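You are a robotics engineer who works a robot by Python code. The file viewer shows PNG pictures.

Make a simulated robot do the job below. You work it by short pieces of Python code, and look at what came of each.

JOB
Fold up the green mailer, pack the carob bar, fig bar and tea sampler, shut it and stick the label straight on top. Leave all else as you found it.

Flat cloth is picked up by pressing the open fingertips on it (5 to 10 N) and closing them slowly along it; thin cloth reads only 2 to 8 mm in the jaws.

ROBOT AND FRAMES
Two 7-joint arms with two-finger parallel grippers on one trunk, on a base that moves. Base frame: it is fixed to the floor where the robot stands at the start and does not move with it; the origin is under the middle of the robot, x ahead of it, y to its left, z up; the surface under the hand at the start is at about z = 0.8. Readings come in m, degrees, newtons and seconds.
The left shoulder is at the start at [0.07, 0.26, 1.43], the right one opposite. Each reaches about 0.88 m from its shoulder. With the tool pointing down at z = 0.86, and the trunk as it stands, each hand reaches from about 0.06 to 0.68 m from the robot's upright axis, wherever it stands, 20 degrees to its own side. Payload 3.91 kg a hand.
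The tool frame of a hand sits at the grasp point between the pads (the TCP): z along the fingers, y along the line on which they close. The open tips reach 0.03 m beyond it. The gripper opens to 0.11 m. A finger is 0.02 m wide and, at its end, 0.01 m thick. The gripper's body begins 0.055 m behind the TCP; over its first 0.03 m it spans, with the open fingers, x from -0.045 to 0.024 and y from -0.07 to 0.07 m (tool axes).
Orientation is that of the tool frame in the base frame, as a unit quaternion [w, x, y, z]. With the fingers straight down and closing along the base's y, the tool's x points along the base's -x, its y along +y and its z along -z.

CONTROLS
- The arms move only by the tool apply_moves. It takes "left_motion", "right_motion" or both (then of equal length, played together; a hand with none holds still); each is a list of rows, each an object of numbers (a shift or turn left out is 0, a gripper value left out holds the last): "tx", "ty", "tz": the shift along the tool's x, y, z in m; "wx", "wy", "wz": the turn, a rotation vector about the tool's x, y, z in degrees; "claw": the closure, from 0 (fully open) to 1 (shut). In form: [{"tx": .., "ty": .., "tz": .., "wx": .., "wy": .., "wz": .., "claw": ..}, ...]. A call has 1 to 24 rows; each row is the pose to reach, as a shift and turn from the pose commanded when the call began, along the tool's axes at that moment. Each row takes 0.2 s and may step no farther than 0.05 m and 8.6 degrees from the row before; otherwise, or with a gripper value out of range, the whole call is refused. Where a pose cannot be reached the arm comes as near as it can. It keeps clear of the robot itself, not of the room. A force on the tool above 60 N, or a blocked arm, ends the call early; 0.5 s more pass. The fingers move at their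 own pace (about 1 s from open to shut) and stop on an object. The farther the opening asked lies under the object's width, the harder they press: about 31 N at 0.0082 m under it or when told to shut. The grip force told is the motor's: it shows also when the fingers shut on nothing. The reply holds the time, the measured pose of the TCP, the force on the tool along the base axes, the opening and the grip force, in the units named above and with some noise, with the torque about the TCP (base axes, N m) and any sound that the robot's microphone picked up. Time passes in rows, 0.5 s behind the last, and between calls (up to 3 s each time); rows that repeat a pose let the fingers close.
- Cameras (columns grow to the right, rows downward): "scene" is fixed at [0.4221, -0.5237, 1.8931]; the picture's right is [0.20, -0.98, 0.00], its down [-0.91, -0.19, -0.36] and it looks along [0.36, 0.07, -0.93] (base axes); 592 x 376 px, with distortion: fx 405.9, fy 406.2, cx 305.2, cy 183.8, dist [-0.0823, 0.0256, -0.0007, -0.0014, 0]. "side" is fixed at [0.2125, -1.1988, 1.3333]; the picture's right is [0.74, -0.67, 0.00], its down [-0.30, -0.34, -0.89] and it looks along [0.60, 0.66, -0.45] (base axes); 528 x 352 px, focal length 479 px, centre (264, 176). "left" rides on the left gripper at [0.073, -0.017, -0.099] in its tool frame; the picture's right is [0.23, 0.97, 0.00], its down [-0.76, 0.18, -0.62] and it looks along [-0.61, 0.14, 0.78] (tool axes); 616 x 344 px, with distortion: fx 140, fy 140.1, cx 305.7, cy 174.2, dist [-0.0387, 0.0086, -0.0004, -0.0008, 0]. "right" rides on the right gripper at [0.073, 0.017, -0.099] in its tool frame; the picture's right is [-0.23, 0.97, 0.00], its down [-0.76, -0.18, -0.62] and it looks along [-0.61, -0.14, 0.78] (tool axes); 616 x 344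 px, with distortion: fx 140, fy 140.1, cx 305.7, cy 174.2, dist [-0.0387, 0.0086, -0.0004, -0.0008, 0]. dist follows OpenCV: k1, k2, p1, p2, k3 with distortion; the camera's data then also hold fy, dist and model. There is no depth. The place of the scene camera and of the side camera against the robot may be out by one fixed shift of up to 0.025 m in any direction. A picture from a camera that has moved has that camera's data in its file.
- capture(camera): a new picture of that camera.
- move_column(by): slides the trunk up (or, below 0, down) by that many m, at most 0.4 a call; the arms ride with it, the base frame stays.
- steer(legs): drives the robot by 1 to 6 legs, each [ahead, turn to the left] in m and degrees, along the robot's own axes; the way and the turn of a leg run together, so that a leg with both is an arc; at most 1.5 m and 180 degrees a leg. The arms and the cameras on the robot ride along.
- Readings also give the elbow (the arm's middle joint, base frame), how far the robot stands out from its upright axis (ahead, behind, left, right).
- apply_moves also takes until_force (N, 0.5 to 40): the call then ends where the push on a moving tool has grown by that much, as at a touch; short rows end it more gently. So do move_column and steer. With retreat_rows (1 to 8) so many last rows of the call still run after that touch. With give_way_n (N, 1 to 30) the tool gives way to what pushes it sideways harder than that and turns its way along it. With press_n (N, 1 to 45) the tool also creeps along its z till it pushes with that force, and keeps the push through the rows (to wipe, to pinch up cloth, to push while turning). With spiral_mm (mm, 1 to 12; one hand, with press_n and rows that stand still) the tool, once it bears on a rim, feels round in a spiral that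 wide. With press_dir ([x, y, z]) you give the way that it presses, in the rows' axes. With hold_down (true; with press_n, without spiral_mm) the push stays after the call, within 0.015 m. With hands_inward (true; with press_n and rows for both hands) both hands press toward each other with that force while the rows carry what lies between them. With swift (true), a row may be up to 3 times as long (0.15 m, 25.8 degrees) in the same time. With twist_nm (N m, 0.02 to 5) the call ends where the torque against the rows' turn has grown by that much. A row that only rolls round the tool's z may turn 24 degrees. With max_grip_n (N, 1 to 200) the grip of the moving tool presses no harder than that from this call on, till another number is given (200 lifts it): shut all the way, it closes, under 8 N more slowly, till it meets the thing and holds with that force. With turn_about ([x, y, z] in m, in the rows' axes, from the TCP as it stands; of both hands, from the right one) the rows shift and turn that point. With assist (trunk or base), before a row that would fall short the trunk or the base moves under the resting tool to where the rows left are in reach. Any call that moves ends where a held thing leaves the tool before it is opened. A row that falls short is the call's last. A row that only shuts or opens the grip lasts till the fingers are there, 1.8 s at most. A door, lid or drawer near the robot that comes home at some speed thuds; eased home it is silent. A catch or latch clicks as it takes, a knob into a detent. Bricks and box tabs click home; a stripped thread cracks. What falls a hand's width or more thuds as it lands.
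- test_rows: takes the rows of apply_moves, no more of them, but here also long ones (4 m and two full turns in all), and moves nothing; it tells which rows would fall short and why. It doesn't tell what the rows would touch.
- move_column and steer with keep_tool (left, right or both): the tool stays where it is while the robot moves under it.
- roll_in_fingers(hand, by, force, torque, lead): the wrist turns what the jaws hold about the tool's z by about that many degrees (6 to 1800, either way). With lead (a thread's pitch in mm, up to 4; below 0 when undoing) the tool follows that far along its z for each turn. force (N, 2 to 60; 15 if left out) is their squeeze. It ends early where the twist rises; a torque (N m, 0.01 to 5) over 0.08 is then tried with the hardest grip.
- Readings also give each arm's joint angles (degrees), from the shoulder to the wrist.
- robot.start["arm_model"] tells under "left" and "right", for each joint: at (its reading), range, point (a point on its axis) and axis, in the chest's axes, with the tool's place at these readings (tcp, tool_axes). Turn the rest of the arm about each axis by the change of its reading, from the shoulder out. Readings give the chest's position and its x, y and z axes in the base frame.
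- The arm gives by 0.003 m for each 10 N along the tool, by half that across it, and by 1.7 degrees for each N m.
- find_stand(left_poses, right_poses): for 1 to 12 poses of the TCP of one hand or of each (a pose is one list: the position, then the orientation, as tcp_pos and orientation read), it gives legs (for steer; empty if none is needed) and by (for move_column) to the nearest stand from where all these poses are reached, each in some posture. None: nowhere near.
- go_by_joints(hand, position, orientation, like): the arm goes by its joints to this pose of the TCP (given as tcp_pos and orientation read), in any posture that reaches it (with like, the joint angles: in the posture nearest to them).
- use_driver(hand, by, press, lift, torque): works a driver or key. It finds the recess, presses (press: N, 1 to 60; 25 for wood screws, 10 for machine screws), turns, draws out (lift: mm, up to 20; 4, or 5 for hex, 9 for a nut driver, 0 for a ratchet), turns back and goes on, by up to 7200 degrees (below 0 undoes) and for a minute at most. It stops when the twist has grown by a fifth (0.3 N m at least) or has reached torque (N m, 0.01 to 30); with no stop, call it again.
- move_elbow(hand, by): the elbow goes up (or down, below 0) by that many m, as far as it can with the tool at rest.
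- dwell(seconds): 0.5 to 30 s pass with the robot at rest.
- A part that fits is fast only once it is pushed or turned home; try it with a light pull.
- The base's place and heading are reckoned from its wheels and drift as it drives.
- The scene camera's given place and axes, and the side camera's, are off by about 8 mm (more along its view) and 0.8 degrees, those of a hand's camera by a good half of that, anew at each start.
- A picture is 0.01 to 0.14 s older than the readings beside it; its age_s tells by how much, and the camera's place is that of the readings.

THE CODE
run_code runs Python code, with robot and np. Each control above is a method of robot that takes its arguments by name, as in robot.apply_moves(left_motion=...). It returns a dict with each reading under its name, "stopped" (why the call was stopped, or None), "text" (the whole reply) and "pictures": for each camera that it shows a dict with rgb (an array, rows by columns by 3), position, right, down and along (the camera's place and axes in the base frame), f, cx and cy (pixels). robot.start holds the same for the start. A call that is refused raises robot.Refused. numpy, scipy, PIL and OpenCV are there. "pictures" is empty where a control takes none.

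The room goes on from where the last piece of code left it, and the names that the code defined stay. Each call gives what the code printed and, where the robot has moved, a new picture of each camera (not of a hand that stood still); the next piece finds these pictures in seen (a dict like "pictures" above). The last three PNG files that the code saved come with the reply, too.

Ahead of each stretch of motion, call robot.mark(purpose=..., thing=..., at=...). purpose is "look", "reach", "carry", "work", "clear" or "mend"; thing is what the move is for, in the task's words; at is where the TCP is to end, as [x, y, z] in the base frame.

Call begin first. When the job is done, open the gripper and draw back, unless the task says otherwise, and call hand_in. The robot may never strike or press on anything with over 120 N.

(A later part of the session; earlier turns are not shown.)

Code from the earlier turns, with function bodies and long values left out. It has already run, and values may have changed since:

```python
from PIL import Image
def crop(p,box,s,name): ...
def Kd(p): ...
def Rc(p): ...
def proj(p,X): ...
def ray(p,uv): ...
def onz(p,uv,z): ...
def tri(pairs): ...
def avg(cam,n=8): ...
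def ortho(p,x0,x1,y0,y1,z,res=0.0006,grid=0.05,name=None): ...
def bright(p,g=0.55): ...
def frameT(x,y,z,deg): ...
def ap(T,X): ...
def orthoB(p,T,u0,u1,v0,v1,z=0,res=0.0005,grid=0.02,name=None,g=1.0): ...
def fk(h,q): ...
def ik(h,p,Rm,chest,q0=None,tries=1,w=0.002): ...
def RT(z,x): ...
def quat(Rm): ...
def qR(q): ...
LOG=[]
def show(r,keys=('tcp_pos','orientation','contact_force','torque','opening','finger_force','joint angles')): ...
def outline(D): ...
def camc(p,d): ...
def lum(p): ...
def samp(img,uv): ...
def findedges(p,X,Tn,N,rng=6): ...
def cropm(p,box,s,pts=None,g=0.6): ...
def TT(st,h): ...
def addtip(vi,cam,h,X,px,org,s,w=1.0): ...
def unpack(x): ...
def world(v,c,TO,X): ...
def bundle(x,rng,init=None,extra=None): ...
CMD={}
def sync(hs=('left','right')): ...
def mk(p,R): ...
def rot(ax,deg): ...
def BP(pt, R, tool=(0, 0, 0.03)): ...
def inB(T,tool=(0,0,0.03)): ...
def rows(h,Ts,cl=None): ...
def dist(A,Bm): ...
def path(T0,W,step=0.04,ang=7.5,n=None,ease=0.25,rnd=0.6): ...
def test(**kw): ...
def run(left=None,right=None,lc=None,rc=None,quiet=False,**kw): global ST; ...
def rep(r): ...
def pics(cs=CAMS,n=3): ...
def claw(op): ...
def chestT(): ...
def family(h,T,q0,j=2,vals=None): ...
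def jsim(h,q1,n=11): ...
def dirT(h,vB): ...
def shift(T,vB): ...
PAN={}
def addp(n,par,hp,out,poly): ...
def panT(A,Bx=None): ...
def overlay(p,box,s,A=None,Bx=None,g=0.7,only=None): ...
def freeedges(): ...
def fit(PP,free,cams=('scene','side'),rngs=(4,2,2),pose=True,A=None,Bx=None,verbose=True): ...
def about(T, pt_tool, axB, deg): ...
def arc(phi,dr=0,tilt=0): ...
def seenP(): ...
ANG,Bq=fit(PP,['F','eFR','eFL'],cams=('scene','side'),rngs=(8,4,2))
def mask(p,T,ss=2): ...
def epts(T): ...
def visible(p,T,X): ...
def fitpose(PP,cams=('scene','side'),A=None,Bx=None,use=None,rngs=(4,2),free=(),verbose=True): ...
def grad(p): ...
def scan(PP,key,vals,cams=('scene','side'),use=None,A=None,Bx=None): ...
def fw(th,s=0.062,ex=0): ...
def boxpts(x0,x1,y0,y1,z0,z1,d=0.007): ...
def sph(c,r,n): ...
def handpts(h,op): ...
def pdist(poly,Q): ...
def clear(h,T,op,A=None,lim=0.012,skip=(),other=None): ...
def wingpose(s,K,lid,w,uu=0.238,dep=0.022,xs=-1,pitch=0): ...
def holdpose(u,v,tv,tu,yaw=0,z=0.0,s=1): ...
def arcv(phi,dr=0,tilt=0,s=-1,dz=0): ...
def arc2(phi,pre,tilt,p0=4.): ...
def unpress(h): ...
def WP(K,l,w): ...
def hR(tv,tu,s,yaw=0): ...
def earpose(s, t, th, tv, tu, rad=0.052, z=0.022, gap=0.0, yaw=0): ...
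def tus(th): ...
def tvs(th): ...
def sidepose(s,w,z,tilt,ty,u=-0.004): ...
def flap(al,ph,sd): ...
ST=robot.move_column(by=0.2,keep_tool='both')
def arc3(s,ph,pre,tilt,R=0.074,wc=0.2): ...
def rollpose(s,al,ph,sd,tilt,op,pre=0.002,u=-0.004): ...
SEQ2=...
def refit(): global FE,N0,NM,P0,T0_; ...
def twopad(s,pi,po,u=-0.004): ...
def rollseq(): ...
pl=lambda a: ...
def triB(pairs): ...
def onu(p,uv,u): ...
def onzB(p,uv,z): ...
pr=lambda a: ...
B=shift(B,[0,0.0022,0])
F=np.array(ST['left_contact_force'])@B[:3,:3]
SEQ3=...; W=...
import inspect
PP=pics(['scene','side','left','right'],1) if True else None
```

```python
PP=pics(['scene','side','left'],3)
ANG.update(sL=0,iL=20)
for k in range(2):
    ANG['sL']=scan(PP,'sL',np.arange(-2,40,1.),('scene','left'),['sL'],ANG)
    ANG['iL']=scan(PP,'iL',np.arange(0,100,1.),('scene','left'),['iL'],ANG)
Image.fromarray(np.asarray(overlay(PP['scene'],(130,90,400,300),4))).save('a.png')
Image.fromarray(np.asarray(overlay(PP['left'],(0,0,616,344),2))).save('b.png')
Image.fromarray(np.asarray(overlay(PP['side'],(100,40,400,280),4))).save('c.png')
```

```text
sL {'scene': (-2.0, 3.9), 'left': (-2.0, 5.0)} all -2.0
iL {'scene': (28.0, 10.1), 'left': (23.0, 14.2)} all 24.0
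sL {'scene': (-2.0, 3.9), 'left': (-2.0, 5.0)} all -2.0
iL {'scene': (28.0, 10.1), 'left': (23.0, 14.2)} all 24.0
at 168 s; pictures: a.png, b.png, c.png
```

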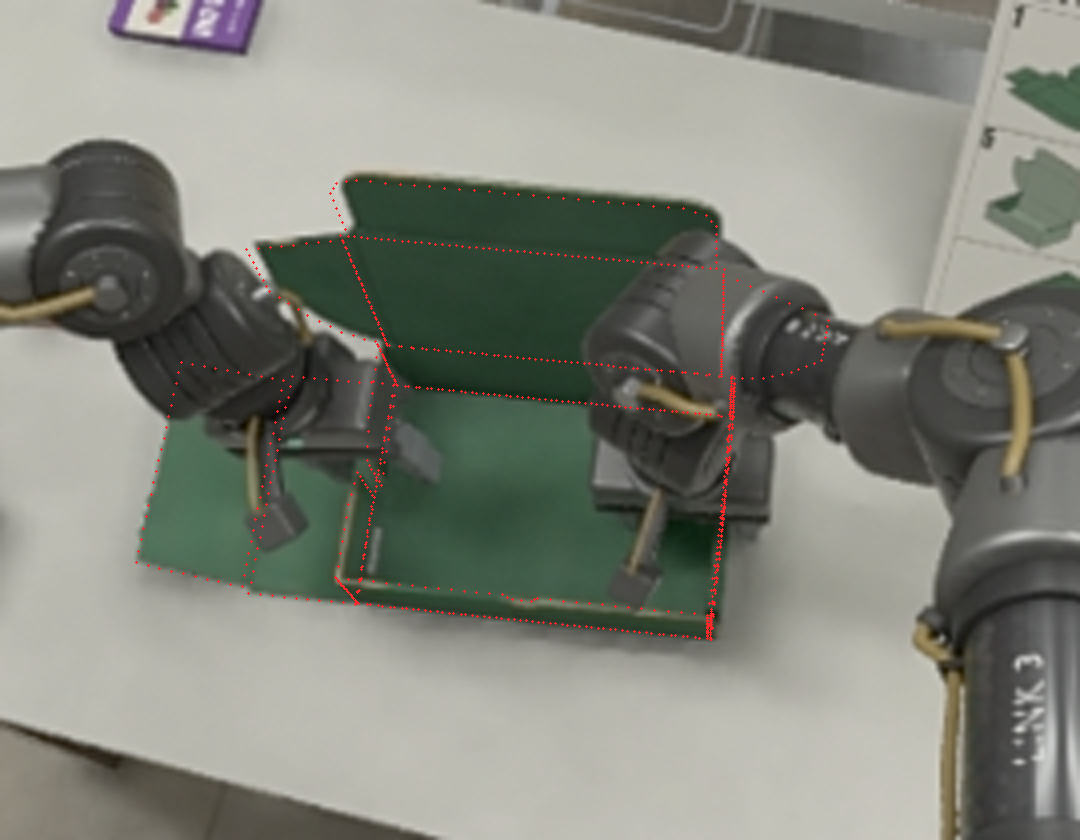

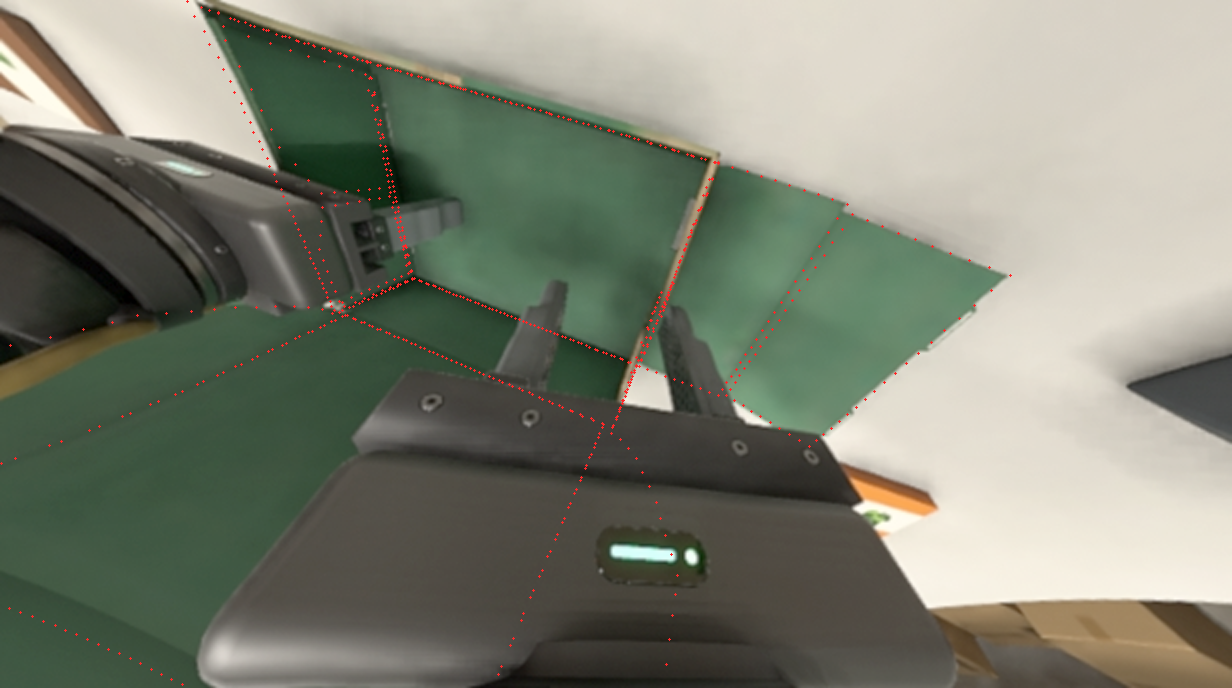

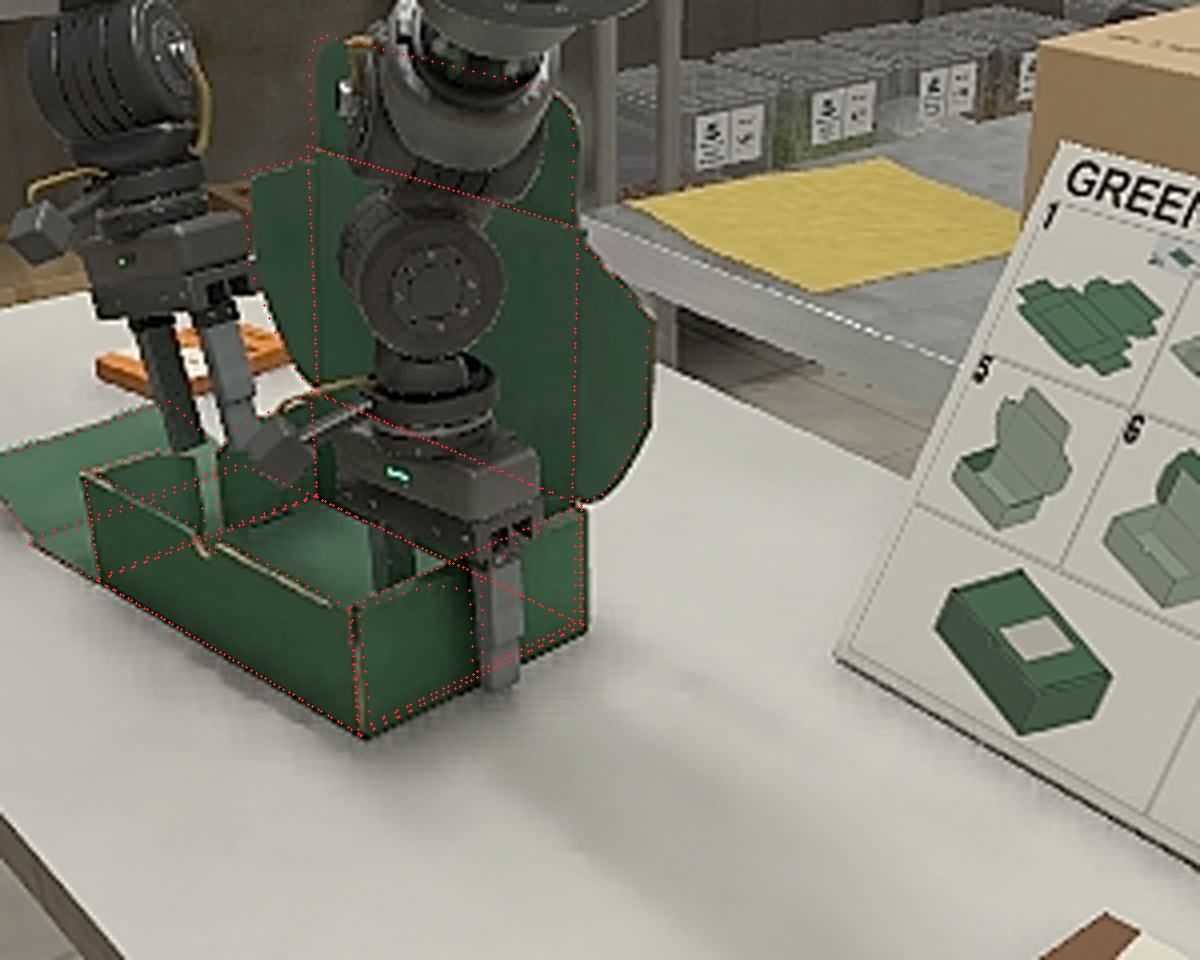

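```python
ANG.update(sL=0,iL=22)
print('SEQ2',SEQ2); print('SEQ3',SEQ3)
for nm,S in (('2',SEQ2),('3',SEQ3)):
    print(nm)
    for a in S:
        T=rollpose(1,*a); op=a[4]
        # inner-most tip corner and outer pad
        print(a, 'innerfinger-out-corner',(inB(T,(0,-op/2-0.01,0.03))*1000).round(0)[1:], 'outerfinger pad tip',(inB(T,(0,op/2,0.03))*1000).round(0)[1:])
for r in LOG[-22:]:
    print(r['clock'],r['stopped'],[( (inB(TT(r,h))*1000).round(0), (np.array(r[h+'_contact_force'])@B[:3,:3]).round(1), r[h+'_opening']) for h in ('left','right')])
```

```text
SEQ2 [(4, 46, 0.071, 10, 0, 0.005), (12, 48, 0.067, 10, 0, 0.004), (22, 48, 0.062, 9, 0, 0.003), (34, 48, 0.057, 8, 0, 0.003), (46, 48, 0.055, 7, 0.0, 0.002), (58, 48, 0.055, 5, 0.012, 0.002), (69, 49, 0.055, 4, 0.028, 0.002), (79, 51, 0.055, 2, 0.044, 0.002), (87, 55, 0.055, 1, 0.058, 0.002), (90, 63, 0.055, 0, 0.066, 0.002), (90, 73, 0.055, 0, 0.07, 0.002), (90, 83, 0.055, 0, 0.07, 0.002)]
SEQ3 [(4, 46, 0.071, 10, 0, 0.005), (12, 48, 0.067, 10, 0, 0.004), (22, 48, 0.062, 9, 0, 0.003), (34, 48, 0.057, 8, 0, 0.003), (46, 48, 0.055, 7, 0.0, 0.002), (58, 48, 0.055, 5, 0.016, 0.002), (69, 49, 0.055, 4, 0.036, 0.002), (79, 51, 0.054, 3, 0.054, 0.002), (86, 56, 0.053, 3, 0.068, 0.002), (89, 65, 0.052, 4, 0.078, 0.002), (89, 75, 0.051, 6, 0.082, 0.002)]
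2
(4, 46, 0.071, 10, 0, 0.005) innerfinger-out-corner [244.  64.] outerfinger pad tip [254.  62.]
(12, 48, 0.067, 10, 0, 0.004) innerfinger-out-corner [230.  77.] outerfinger pad tip [240.  76.]
(22, 48, 0.062, 9, 0, 0.003) innerfinger-out-corner [214.  90.] outerfinger pad tip [224.  88.]
(34, 48, 0.057, 8, 0, 0.003) innerfinger-out-corner [193. 102.] outerfinger pad tip [203. 101.]
(46, 48, 0.055, 7, 0.0, 0.002) innerfinger-out-corner [171. 113.] outerfinger pad tip [181. 112.]
(58, 48, 0.055, 5, 0.012, 0.002) innerfinger-out-corner [147. 121.] outerfinger pad tip [169. 119.]
(69, 49, 0.055, 4, 0.028, 0.002) innerfinger-out-corner [122. 123.] outerfinger pad tip [160. 120.]
(79, 51, 0.055, 2, 0.044, 0.002) innerfinger-out-corner [ 99. 120.] outerfinger pad tip [153. 118.]
(87, 55, 0.055, 1, 0.058, 0.002) innerfinger-out-corner [ 80. 113.] outerfinger pad tip [148. 112.]
(90, 63, 0.055, 0, 0.066, 0.002) innerfinger-out-corner [ 70. 104.] outerfinger pad tip [146. 104.]
(90, 73, 0.055, 0, 0.07, 0.002) innerfinger-out-corner [66. 95.] outerfinger pad tip [146.  95.]
(90, 83, 0.055, 0, 0.07, 0.002) innerfinger-out-corner [64. 85.] outerfinger pad tip [144.  85.]
3
(4, 46, 0.071, 10, 0, 0.005) innerfinger-out-corner [244.  64.] outerfinger pad tip [254.  62.]
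(12, 48, 0.067, 10, 0, 0.004) innerfinger-out-corner [230.  77.] outerfinger pad tip [240.  76.]
(22, 48, 0.062, 9, 0, 0.003) innerfinger-out-corner [214.  90.] outerfinger pad tip [224.  88.]
(34, 48, 0.057, 8, 0, 0.003) innerfinger-out-corner [193. 102.] outerfinger pad tip [203. 101.]
(46, 48, 0.055, 7, 0.0, 0.002) innerfinger-out-corner [171. 113.] outerfinger pad tip [181. 112.]
(58, 48, 0.055, 5, 0.016, 0.002) innerfinger-out-corner [147. 121.] outerfinger pad tip [173. 119.]
(69, 49, 0.055, 4, 0.036, 0.002) innerfinger-out-corner [122. 123.] outerfinger pad tip [168. 120.]
(79, 51, 0.054, 3, 0.054, 0.002) innerfinger-out-corner [100. 119.] outerfinger pad tip [164. 116.]
(86, 56, 0.053, 3, 0.068, 0.002) innerfinger-out-corner [ 83. 112.] outerfinger pad tip [161. 107.]
(89, 65, 0.052, 4, 0.078, 0.002) innerfinger-out-corner [ 74. 102.] outerfinger pad tip [162.  95.]
(89, 75, 0.051, 6, 0.082, 0.002) innerfinger-out-corner [71. 93.] outerfinger pad tip [163.  83.]
118.9 None [(array([-10.,  54.,   4.]), array([-1.2,  3.8, 26.9]), 0.0), (array([-36., -95.,  24.]), array([ 0.8, -2.1, -0.2]), 0.0)]
120.3 None [(array([-10.,  54.,   4.]), array([-1.4,  2.8, 26.8]), 0.0), (array([ -44., -156.,   25.]), array([-0.5, -1. ,  0.5]), 0.0)]
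125.7 None [(array([-10.,  54.,   4.]), array([-2. ,  3.8, 26.2]), 0.0), (array([  -4., -293.,    7.]), array([ 0.4,  0.7, -0.8]), 0.0)]
127.4 None [(array([-10.,  54.,   4.]), array([-3.5,  3.2, 25.1]), 0.0), (array([  -5., -288.,   -2.]), array([-0.4, -8. , 10.6]), 0.0)]
129.5 None [(array([-10.,  54.,   4.]), array([-2.6,  4.7, 25.5]), 0.0), (array([  -5., -265.,   44.]), array([ 0.4, -6.3,  2.7]), 0.0)]
132.8 None [(array([-10.,  54.,   4.]), array([-3.9,  4.2, 25.5]), 0.0), (array([  -4., -112.,   85.]), array([-1.7,  1. ,  1.4]), 0.0699)]
135.3 None [(array([-10.,  54.,   4.]), array([-3.3,  3.9, 25.1]), 0.0), (array([  -3., -101.,   69.]), array([ 0.1, -1. ,  1.5]), 0.0523)]
137.5 None [(array([-10.,  54.,   4.]), array([ 1.3,  0.3, 23.4]), 0.0), (array([  -3., -113.,   27.]), array([-3.3, 11.3, 19.1]), 0.0231)]
138.5 None [(array([-9., 54.,  4.]), array([-1.8,  1.1, 27.4]), 0.0), (array([  -4., -113.,   28.]), array([ 0. , 12.7, -7.5]), 0.0229)]
139.9 None [(array([-10.,  54.,   4.]), array([-0.9,  1.8, 25.6]), 0.0), (array([  -4., -118.,   30.]), array([-2.7,  4.7,  4.1]), 0.0146)]
141.8 None [(array([-10.,  54.,   4.]), array([-1.4,  1.2, 27.1]), 0.0), (array([  -3., -119.,    8.]), array([-0. ,  1.8,  0.2]), 0.0085)]
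142.8 None [(array([-10.,  54.,   4.]), array([-1.1,  2. , 26. ]), 0.0), (array([  -4., -118.,    7.]), array([-0.4, -0.5,  0.2]), 0.0294)]
144.0 None [(array([-10.,  54.,   4.]), array([-1.5,  2.8, 26.4]), 0.0), (array([  -2., -100.,    6.]), array([0.2, 0.5, 0.2]), 0.0698)]
145.1 None [(array([-9., 54.,  4.]), array([-0.4,  3. , 27.6]), 0.0), (array([ -0., -99.,   4.]), array([-1.4, -5.1, 22.5]), 0.0692)]
148.7 None [(array([100., 167.,  28.]), array([-0.1,  0.4,  0.1]), 0.0), (array([ -0., -99.,   4.]), array([-5.9, -5.1, 23.7]), 0.0692)]
151.8 None [(array([34., 89., 24.]), array([-0.5,  2.4, -0.6]), 0.0), (array([ -0., -99.,   4.]), array([-3.7, -5.3, 22.7]), 0.0692)]
155.0 None [(array([-99., 167.,  24.]), array([-0.4,  0.4,  0.3]), 0.0), (array([ -0., -99.,   4.]), array([-4.8, -4.2, 22.9]), 0.0692)]
157.6 None [(array([-31.,  92.,  25.]), array([ 0.4,  2.1, -1.2]), 0.0), (array([ -0., -99.,   4.]), array([-4.2, -4.2, 23.5]), 0.0692)]
160.5 None [(array([ -4., 290.,   7.]), array([-0. ,  0.8,  0.2]), 0.0), (array([  -0., -100.,    2.]), array([-4.6, -5.2, 23.9]), 0.0692)]
162.1 None [(array([ -4., 284.,  -1.]), array([ 0.7, 16.7, 11.6]), 0.0), (array([ -0., -99.,   2.]), array([-4.5, -7.5, 25.1]), 0.0686)]
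163.6 None [(array([ -5., 265.,  44.]), array([-1.6,  9.4,  6.4]), 0.0), (array([  -0., -100.,    2.]), array([-1.4, -6.2, 25.4]), 0.0689)]
167.7 None [(array([ -3., 100.,  70.]), array([-0.2,  0.1,  0.3]), 0.0525), (array([  -0., -100.,    2.]), array([-3.1, -5.1, 24. ]), 0.069)]
at 168 s; pictures: none, as the robot has not moved
```

```python
def edgepose(s,al,ph,tilt,d=0.018,pre=0.002,op=0.0,u=-0.004):
    p=flap(al,ph,0.0735)+np.array([-pre,0])
    return BP([u,s*p[0],p[1]],hR(tilt,0,s),(0,-s*(op/2+0.01),0.03-d))
sync(['left'])
T0=CMD['left']
Wp=[sidepose(1,0.135,0.098,16,-0.015), sidepose(1,0.21,0.088,14,0.0), sidepose(1,0.283,0.052,12,0.01), edgepose(1,0,22,12,pre=-0.008)]
P=path(T0,Wp,step=0.04)
ops=np.interp(np.arange(len(P)),[0,1,len(P)-3,len(P)],[0.0525,0.0525,0,0])
for T,o in zip(P,ops): print((inB(T)*1000).round(0),round(o,3),clear('left',T,o,other=('right',CMD['right'],0.069)))
test(left=P)
SW=[edgepose(1,0,22,12,pre=0.001),edgepose(1,0,33,12),edgepose(1,3,43,12,pre=0.003),edgepose(1,11,48,11,pre=0.003),edgepose(1,22,49,10,pre=0.003)]
SEQ4=[(34,50,0.055,8,0,0.002),(46,50,0.054,7,0.0,0.002),(58,50,0.054,5,0.012,0.002)]
SW+= [rollpose(1,*a) for a in SEQ4]
for T in SW: print((inB(T)*1000).round(0))
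```

```text
[ -4. 110.  86.] 0.052 []
[ -4. 139.  98.] 0.052 []
[ -4. 176.  93.] 0.039 []
[ -4. 212.  85.] 0.026 []
[ -4. 247.  71.] 0.013 []
[ -4. 279.  54.] 0.0 []
[ -4. 288.  26.] 0.0 [('f-', 'iL', 9)]
[ -4. 284.   7.] 0.0 [('f+', 'table', 6), ('f-', 'table', 8), ('f-', 'iL', 8)]
every row is in reach
[ -4. 275.   7.]
[ -4. 268.  20.]
[ -4. 256.  38.]
[ -4. 242.  59.]
[ -4. 224.  81.]
[ -4. 202.  99.]
[ -4. 179. 111.]
[ -4. 161. 118.]
at 168 s; pictures: scene, side
```

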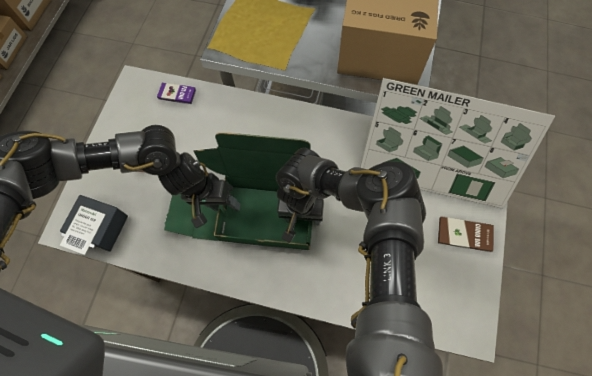

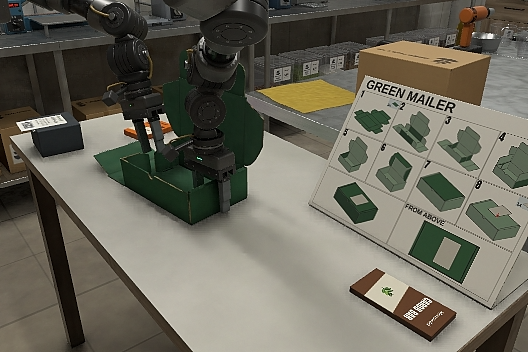

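```python
robot.mark(purpose='mend',thing='left side wall of the green mailer',at=[float(x) for x in P[-1][:3,3]])
r=run(left=P,lc=[claw(o) for o in ops])
PP=pics(['scene','left'],2)
Image.fromarray(np.asarray(overlay(PP['left'],(0,0,616,344),2))).save('b.png')
scan(PP,'iL',np.arange(0,60,1.),('scene','left'),['iL'],ANG)
```

```text
t 169.8 stopped: None ["left joints allow a turn about the tool's z of: [320.0, -50.0]"]
  left tipB [ -3.5 283.6   6.8] F_B [-0.3 -0.8  0.3] Tq [0.02, -0.03, -0.03] op 0.0 g 21.5 err [ 0.4 -0.3  0. ] 0.3 q [ 55  40 -99  83 -46 -13 129]
  right tipB [ -0.2 -99.5   1.9] F_B [-3.3 -6.2 26.1] Tq [0.78, 0.18, 0.15] op 0.0689 g 0.0 err [ 0.3 -0.3 -1.8] 0.4 q [  65    6 -117   68  -56  -14  151]
iL {'scene': (17.0, 13.2), 'left': (11.0, 9.3)} all 11.0
at 170 s; pictures: scene, left, side, b.png
```

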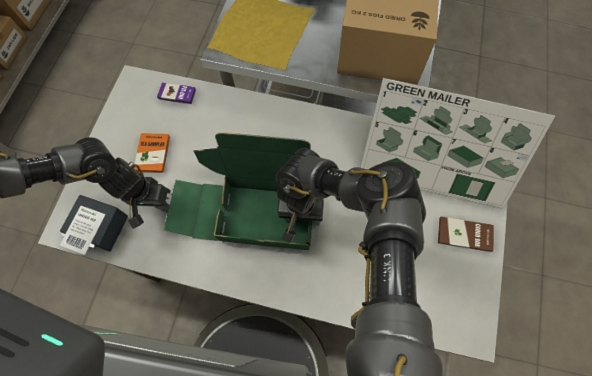

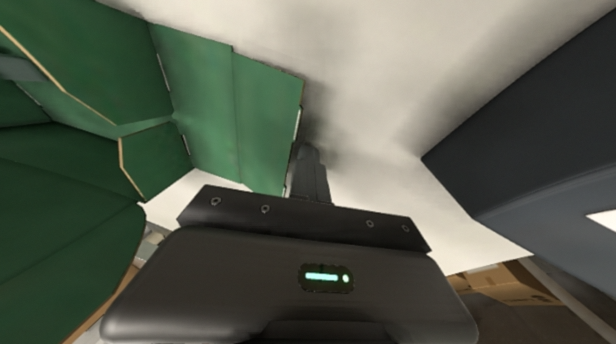

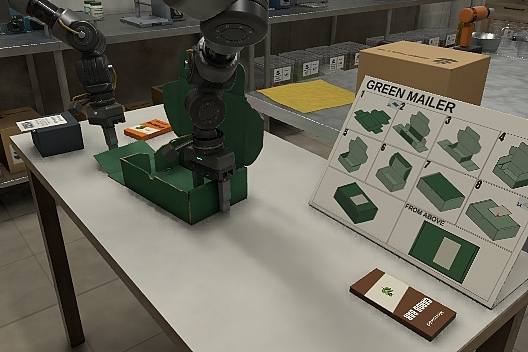

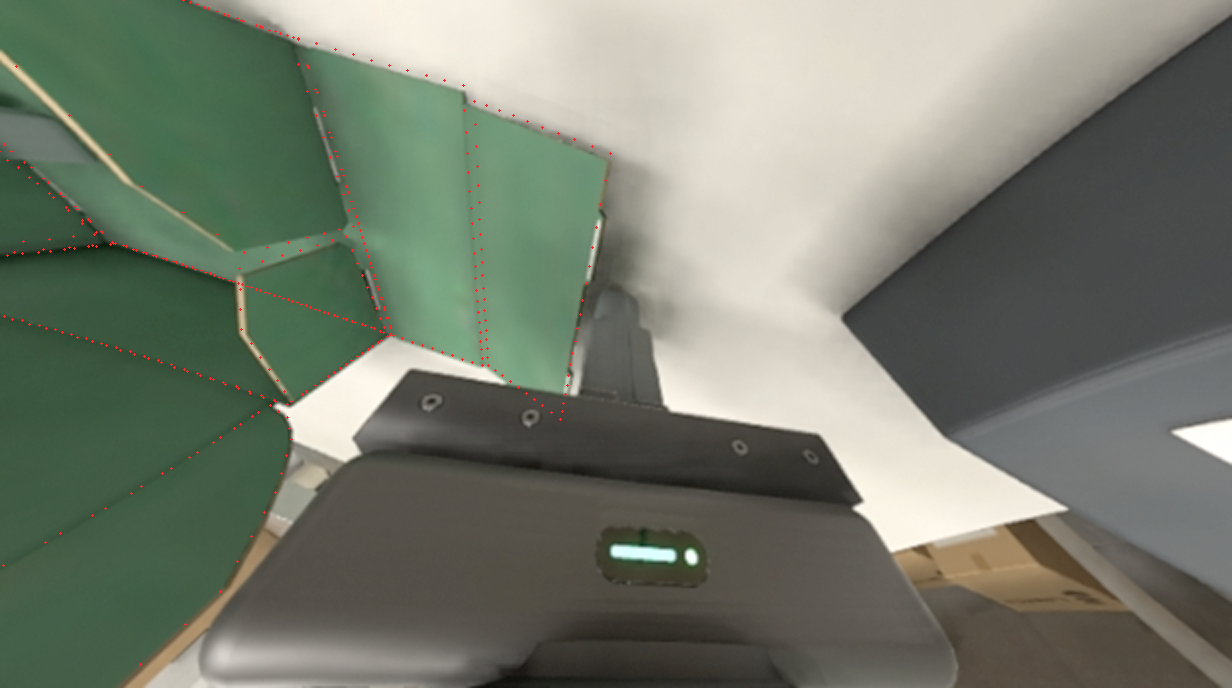

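```python
PP=pics(['scene','side','left'],3)
use=['floor','F','sL','iL','eFL','eKL']
for cams in (('scene','side'),('left',),('scene','side','left')):
    for i0 in (14,22):
        A=dict(ANG); A['iL']=i0
        A2,Bq=fitpose(PP,cams,A,use=use,free=('iL',))
crop(PP['side'],(70,110,190,200),9,'c.png')
A=dict(ANG);A['iL']=18
Image.fromarray(np.asarray(overlay(PP['side'],(70,110,190,200),9,A))).save('a.png')
Image.fromarray(np.asarray(overlay(PP['scene'],(130,160,250,260),9,A))).save('b.png')
```

```text
('scene', 'side') shift [-1.56  0.02 -0.49] {'iL': (21.9, 30)} med 0.64 mean -0.47 [35, 21]
('scene', 'side') shift [-1.57  0.05 -0.49] {'iL': (21.9, 30)} med 0.65 mean -0.47 [35, 21]
('left',) shift [ 1.57 -0.55  0.11] {'iL': (4.1, 6)} med 0.66 mean -0.55 [26]
('left',) shift [ 1.62 -0.58  0.13] {'iL': (-3.6, 5)} med 0.91 mean -0.62 [25]
('scene', 'side', 'left') shift [-0.5   0.78 -0.52] {'iL': (21.4, 37)} med 0.74 mean -0.69 [35, 21, 27]
('scene', 'side', 'left') shift [-0.59  0.84 -0.55] {'iL': (21.3, 37)} med 0.73 mean -0.69 [36, 21, 27]
at 170 s; pictures: c.png, a.png, b.png
```

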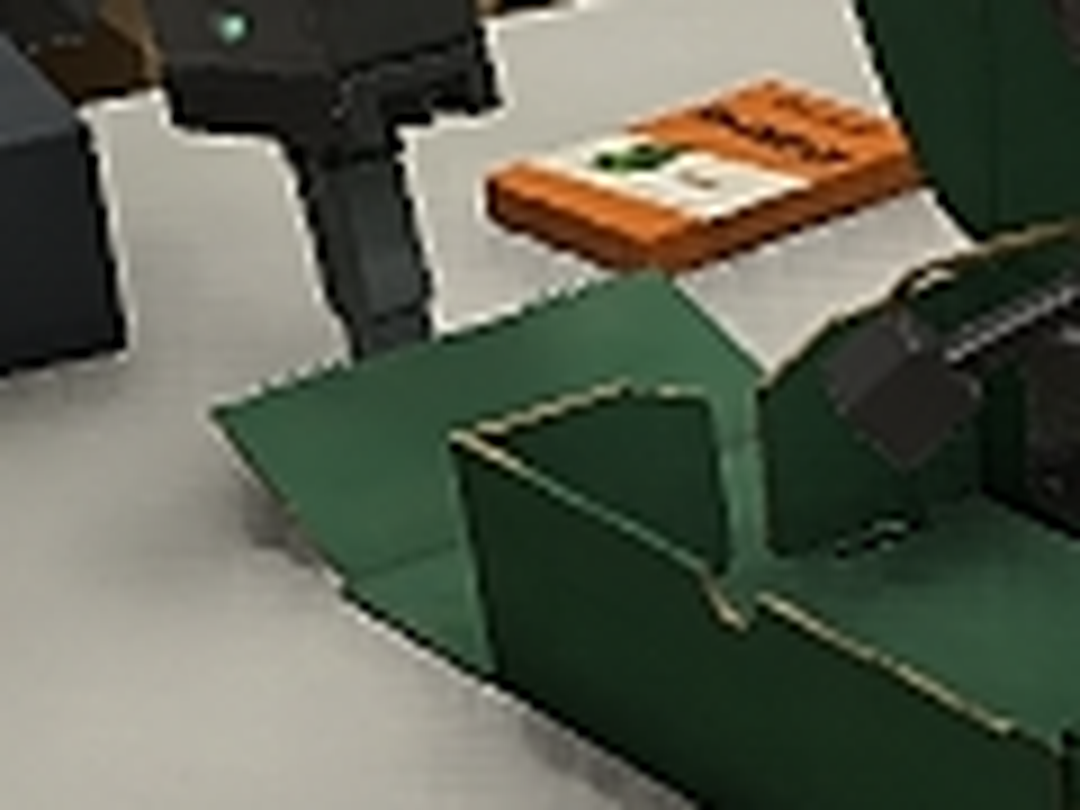

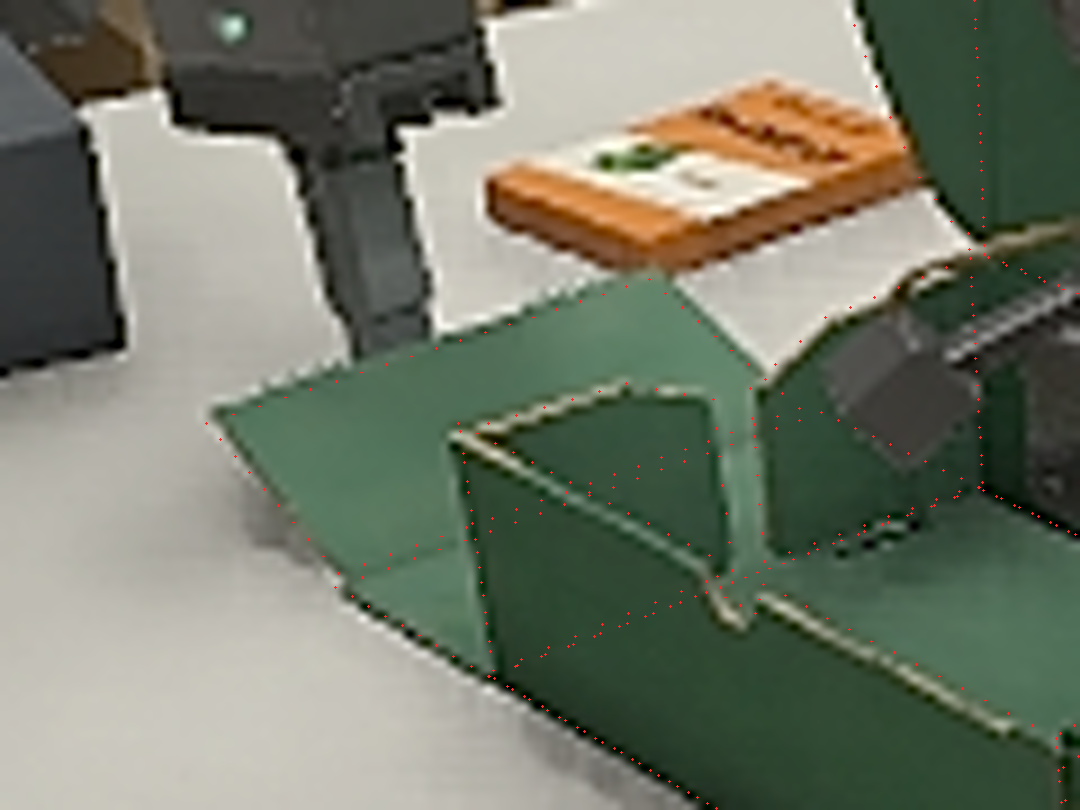

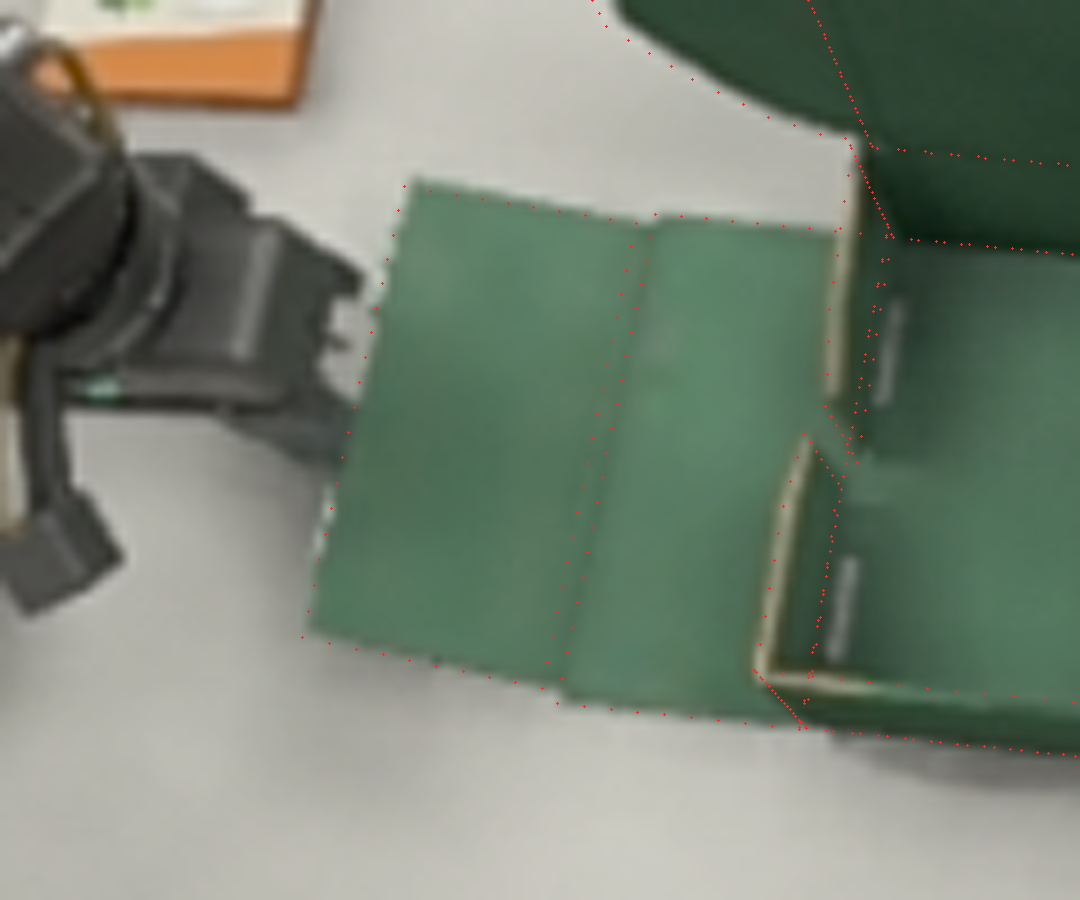

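```python
SW=[edgepose(1,0,22,12,pre=0.002),edgepose(1,0,33,12,d=0.019),edgepose(1,3,43,12,d=0.02,pre=0.003),edgepose(1,11,48,11,d=0.02,pre=0.003),edgepose(1,22,49,10,d=0.02,pre=0.003)]
SEQ4=[(34,50,0.053,8,0,0.002),(46,50,0.053,7,0.0,0.002),(58,50,0.053,5,0.010,0.002)]
SW+= [rollpose(1,*a) for a in SEQ4]
robot.mark(purpose='work',thing='left side wall of the green mailer',at=[float(x) for x in SW[-1][:3,3]])
r=run(left=SW,lc=[1]*7+[claw(0.010)],max_grip_n=200)
PP=pics(['scene','side','left'],2)
A=dict(ANG); A.update(sL=58,iL=50)
Image.fromarray(np.asarray(overlay(PP['left'],(0,0,616,344),2,A))).save('b.png')
Image.fromarray(np.asarray(overlay(PP['side'],(70,60,230,220),6,A))).save('a.png')
```

```text
t 172.1 stopped: None ["left joints allow a turn about the tool's z of: [350.0, -10.0]"]
  left tipB [ -4.6 160.7 118.2] F_B [-0.1  1.   0.3] Tq [0.0, 0.0, -0.04] op 0.0098 g 0.2 err [-0.6  0.4  1. ] 0.1 q [ 67  25 -96  97 -72 -21 162]
  right tipB [ -0.2 -99.4   1.9] F_B [-2.7 -5.8 25.1] Tq [0.75, 0.14, 0.12] op 0.0689 g 0.2 err [ 0.3 -0.2 -1.8] 0.3 q [  65    6 -117   68  -56  -14  151]
at 172 s; pictures: scene, left, side, b.png, a.png
```

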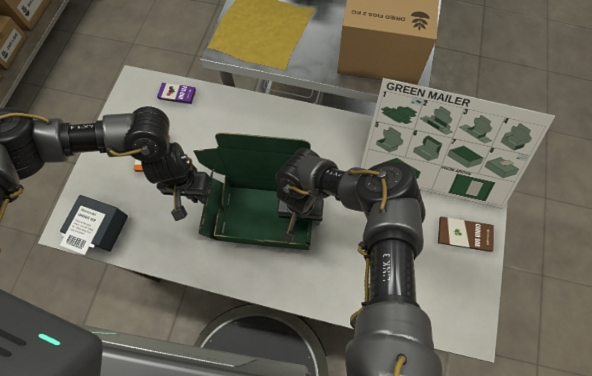

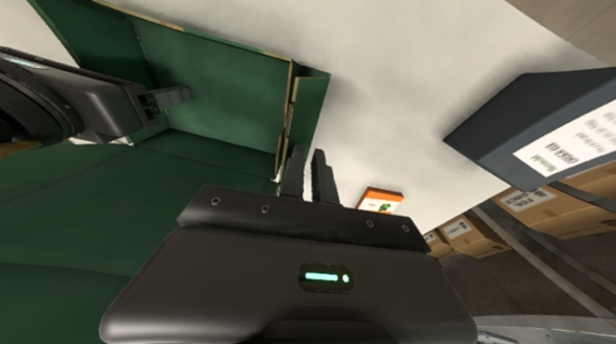

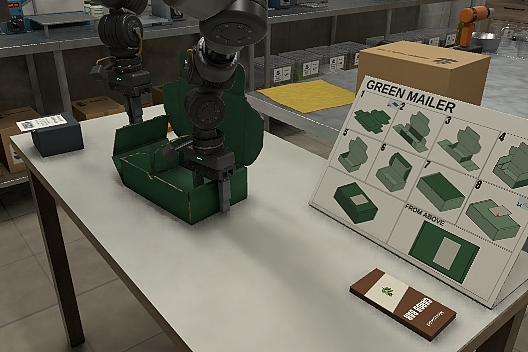

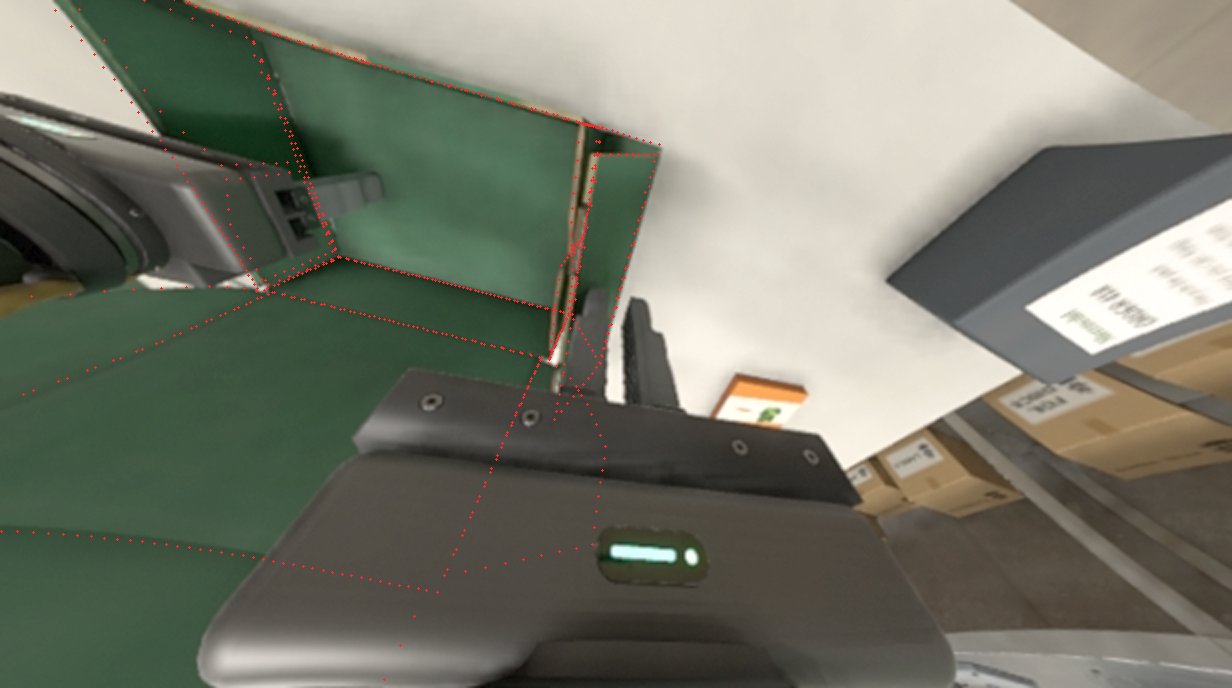

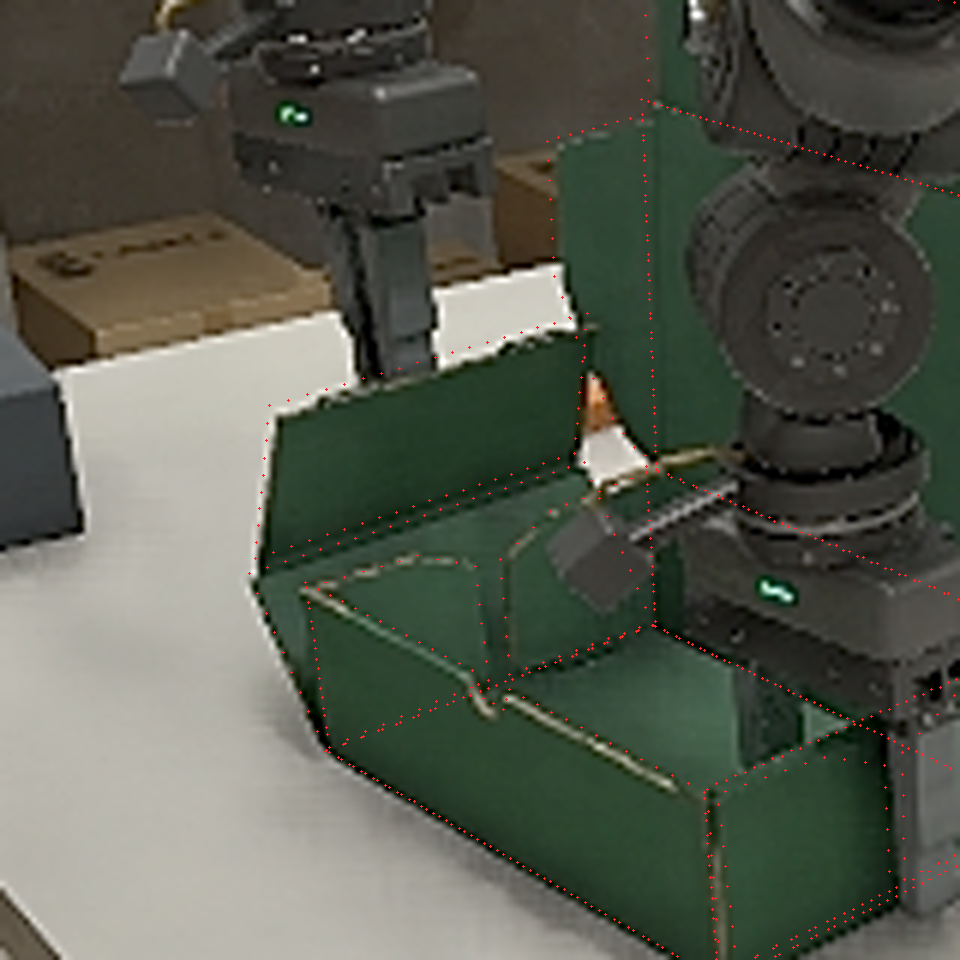

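```python
S=[(69,50,0.053,4,0.028,0.002),(79,52,0.053,3,0.046,0.002),(87,56,0.053,2,0.060,0.002),(90,64,0.053,2,0.068,0.002),(90,74,0.053,3,0.071,0.002)]
Ts=[rollpose(1,*a) for a in S]; Os=[a[4] for a in S]
for pi,po in [((0.077,0.088),(0.148,0.079)),((0.078,0.085),(0.146,0.067)),((0.077,0.083),(0.138,0.063)),((0.076,0.081),(0.130,0.063)),((0.075,0.079),(0.125,0.063)),((0.074,0.077),(0.1235,0.062))]:
    T,o=twopad(1,pi,po); Ts.append(T); Os.append(o)
for T,o in zip(Ts,Os): print((inB(T)*1000).round(0),round(o,4),clear('left',T,o,skip=('sL','iL','eFL','eKL'),other=('right',CMD['right'],0.069)))
t=test(left=Ts)
if 'every row is in reach' in t['text']:
    robot.mark(purpose='work',thing='left side wall of the green mailer',at=[float(x) for x in Ts[-1][:3,3]])
    r=run(left=Ts,lc=[claw(o) for o in Os])
    PP=pics(['scene','side','left'],2)
    A=dict(ANG); A.update(sL=90,iL=92)
    Image.fromarray(np.asarray(overlay(PP['left'],(0,0,616,344),2,A))).save('b.png')
    Image.fromarray(np.asarray(overlay(PP['side'],(70,60,230,220),6,A))).save('a.png')
```

```text
[ -4. 146. 119.] 0.028 []
[ -4. 133. 116.] 0.046 []
[ -4. 121. 109.] 0.06 []
[ -4. 115. 101.] 0.068 []
[ -4. 113.  91.] 0.071 []
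[ -4. 112.  83.] 0.0716 []
[ -4. 112.  76.] 0.0703 []
[ -4. 108.  73.] 0.0642 []
[ -4. 103.  72.] 0.0569 []
[ -4. 100.  71.] 0.0525 []
[-4. 99. 70.] 0.0517 []
every row is in reach
t 174.8 stopped: None ["left joints allow a turn about the tool's z of: [340.0, -30.0]"]
  left tipB [-4.3 99.4 70.5] F_B [-1.1  3.7  3.9] Tq [0.08, 0.06, 0.05] op 0.0524 g 1.2 err [-0.3  0.5  1.1] 0.3 q [ 60  23 -94  89 -56 -19 149]
  right tipB [ -0.2 -99.4   1.9] F_B [-3.2 -5.2 25.1] Tq [0.73, 0.16, 0.14] op 0.0689 g 0.0 err [ 0.3 -0.2 -1.8] 0.3 q [  65    6 -117   68  -56  -14  151]
at 175 s; pictures: scene, left, side, b.png, a.png
```

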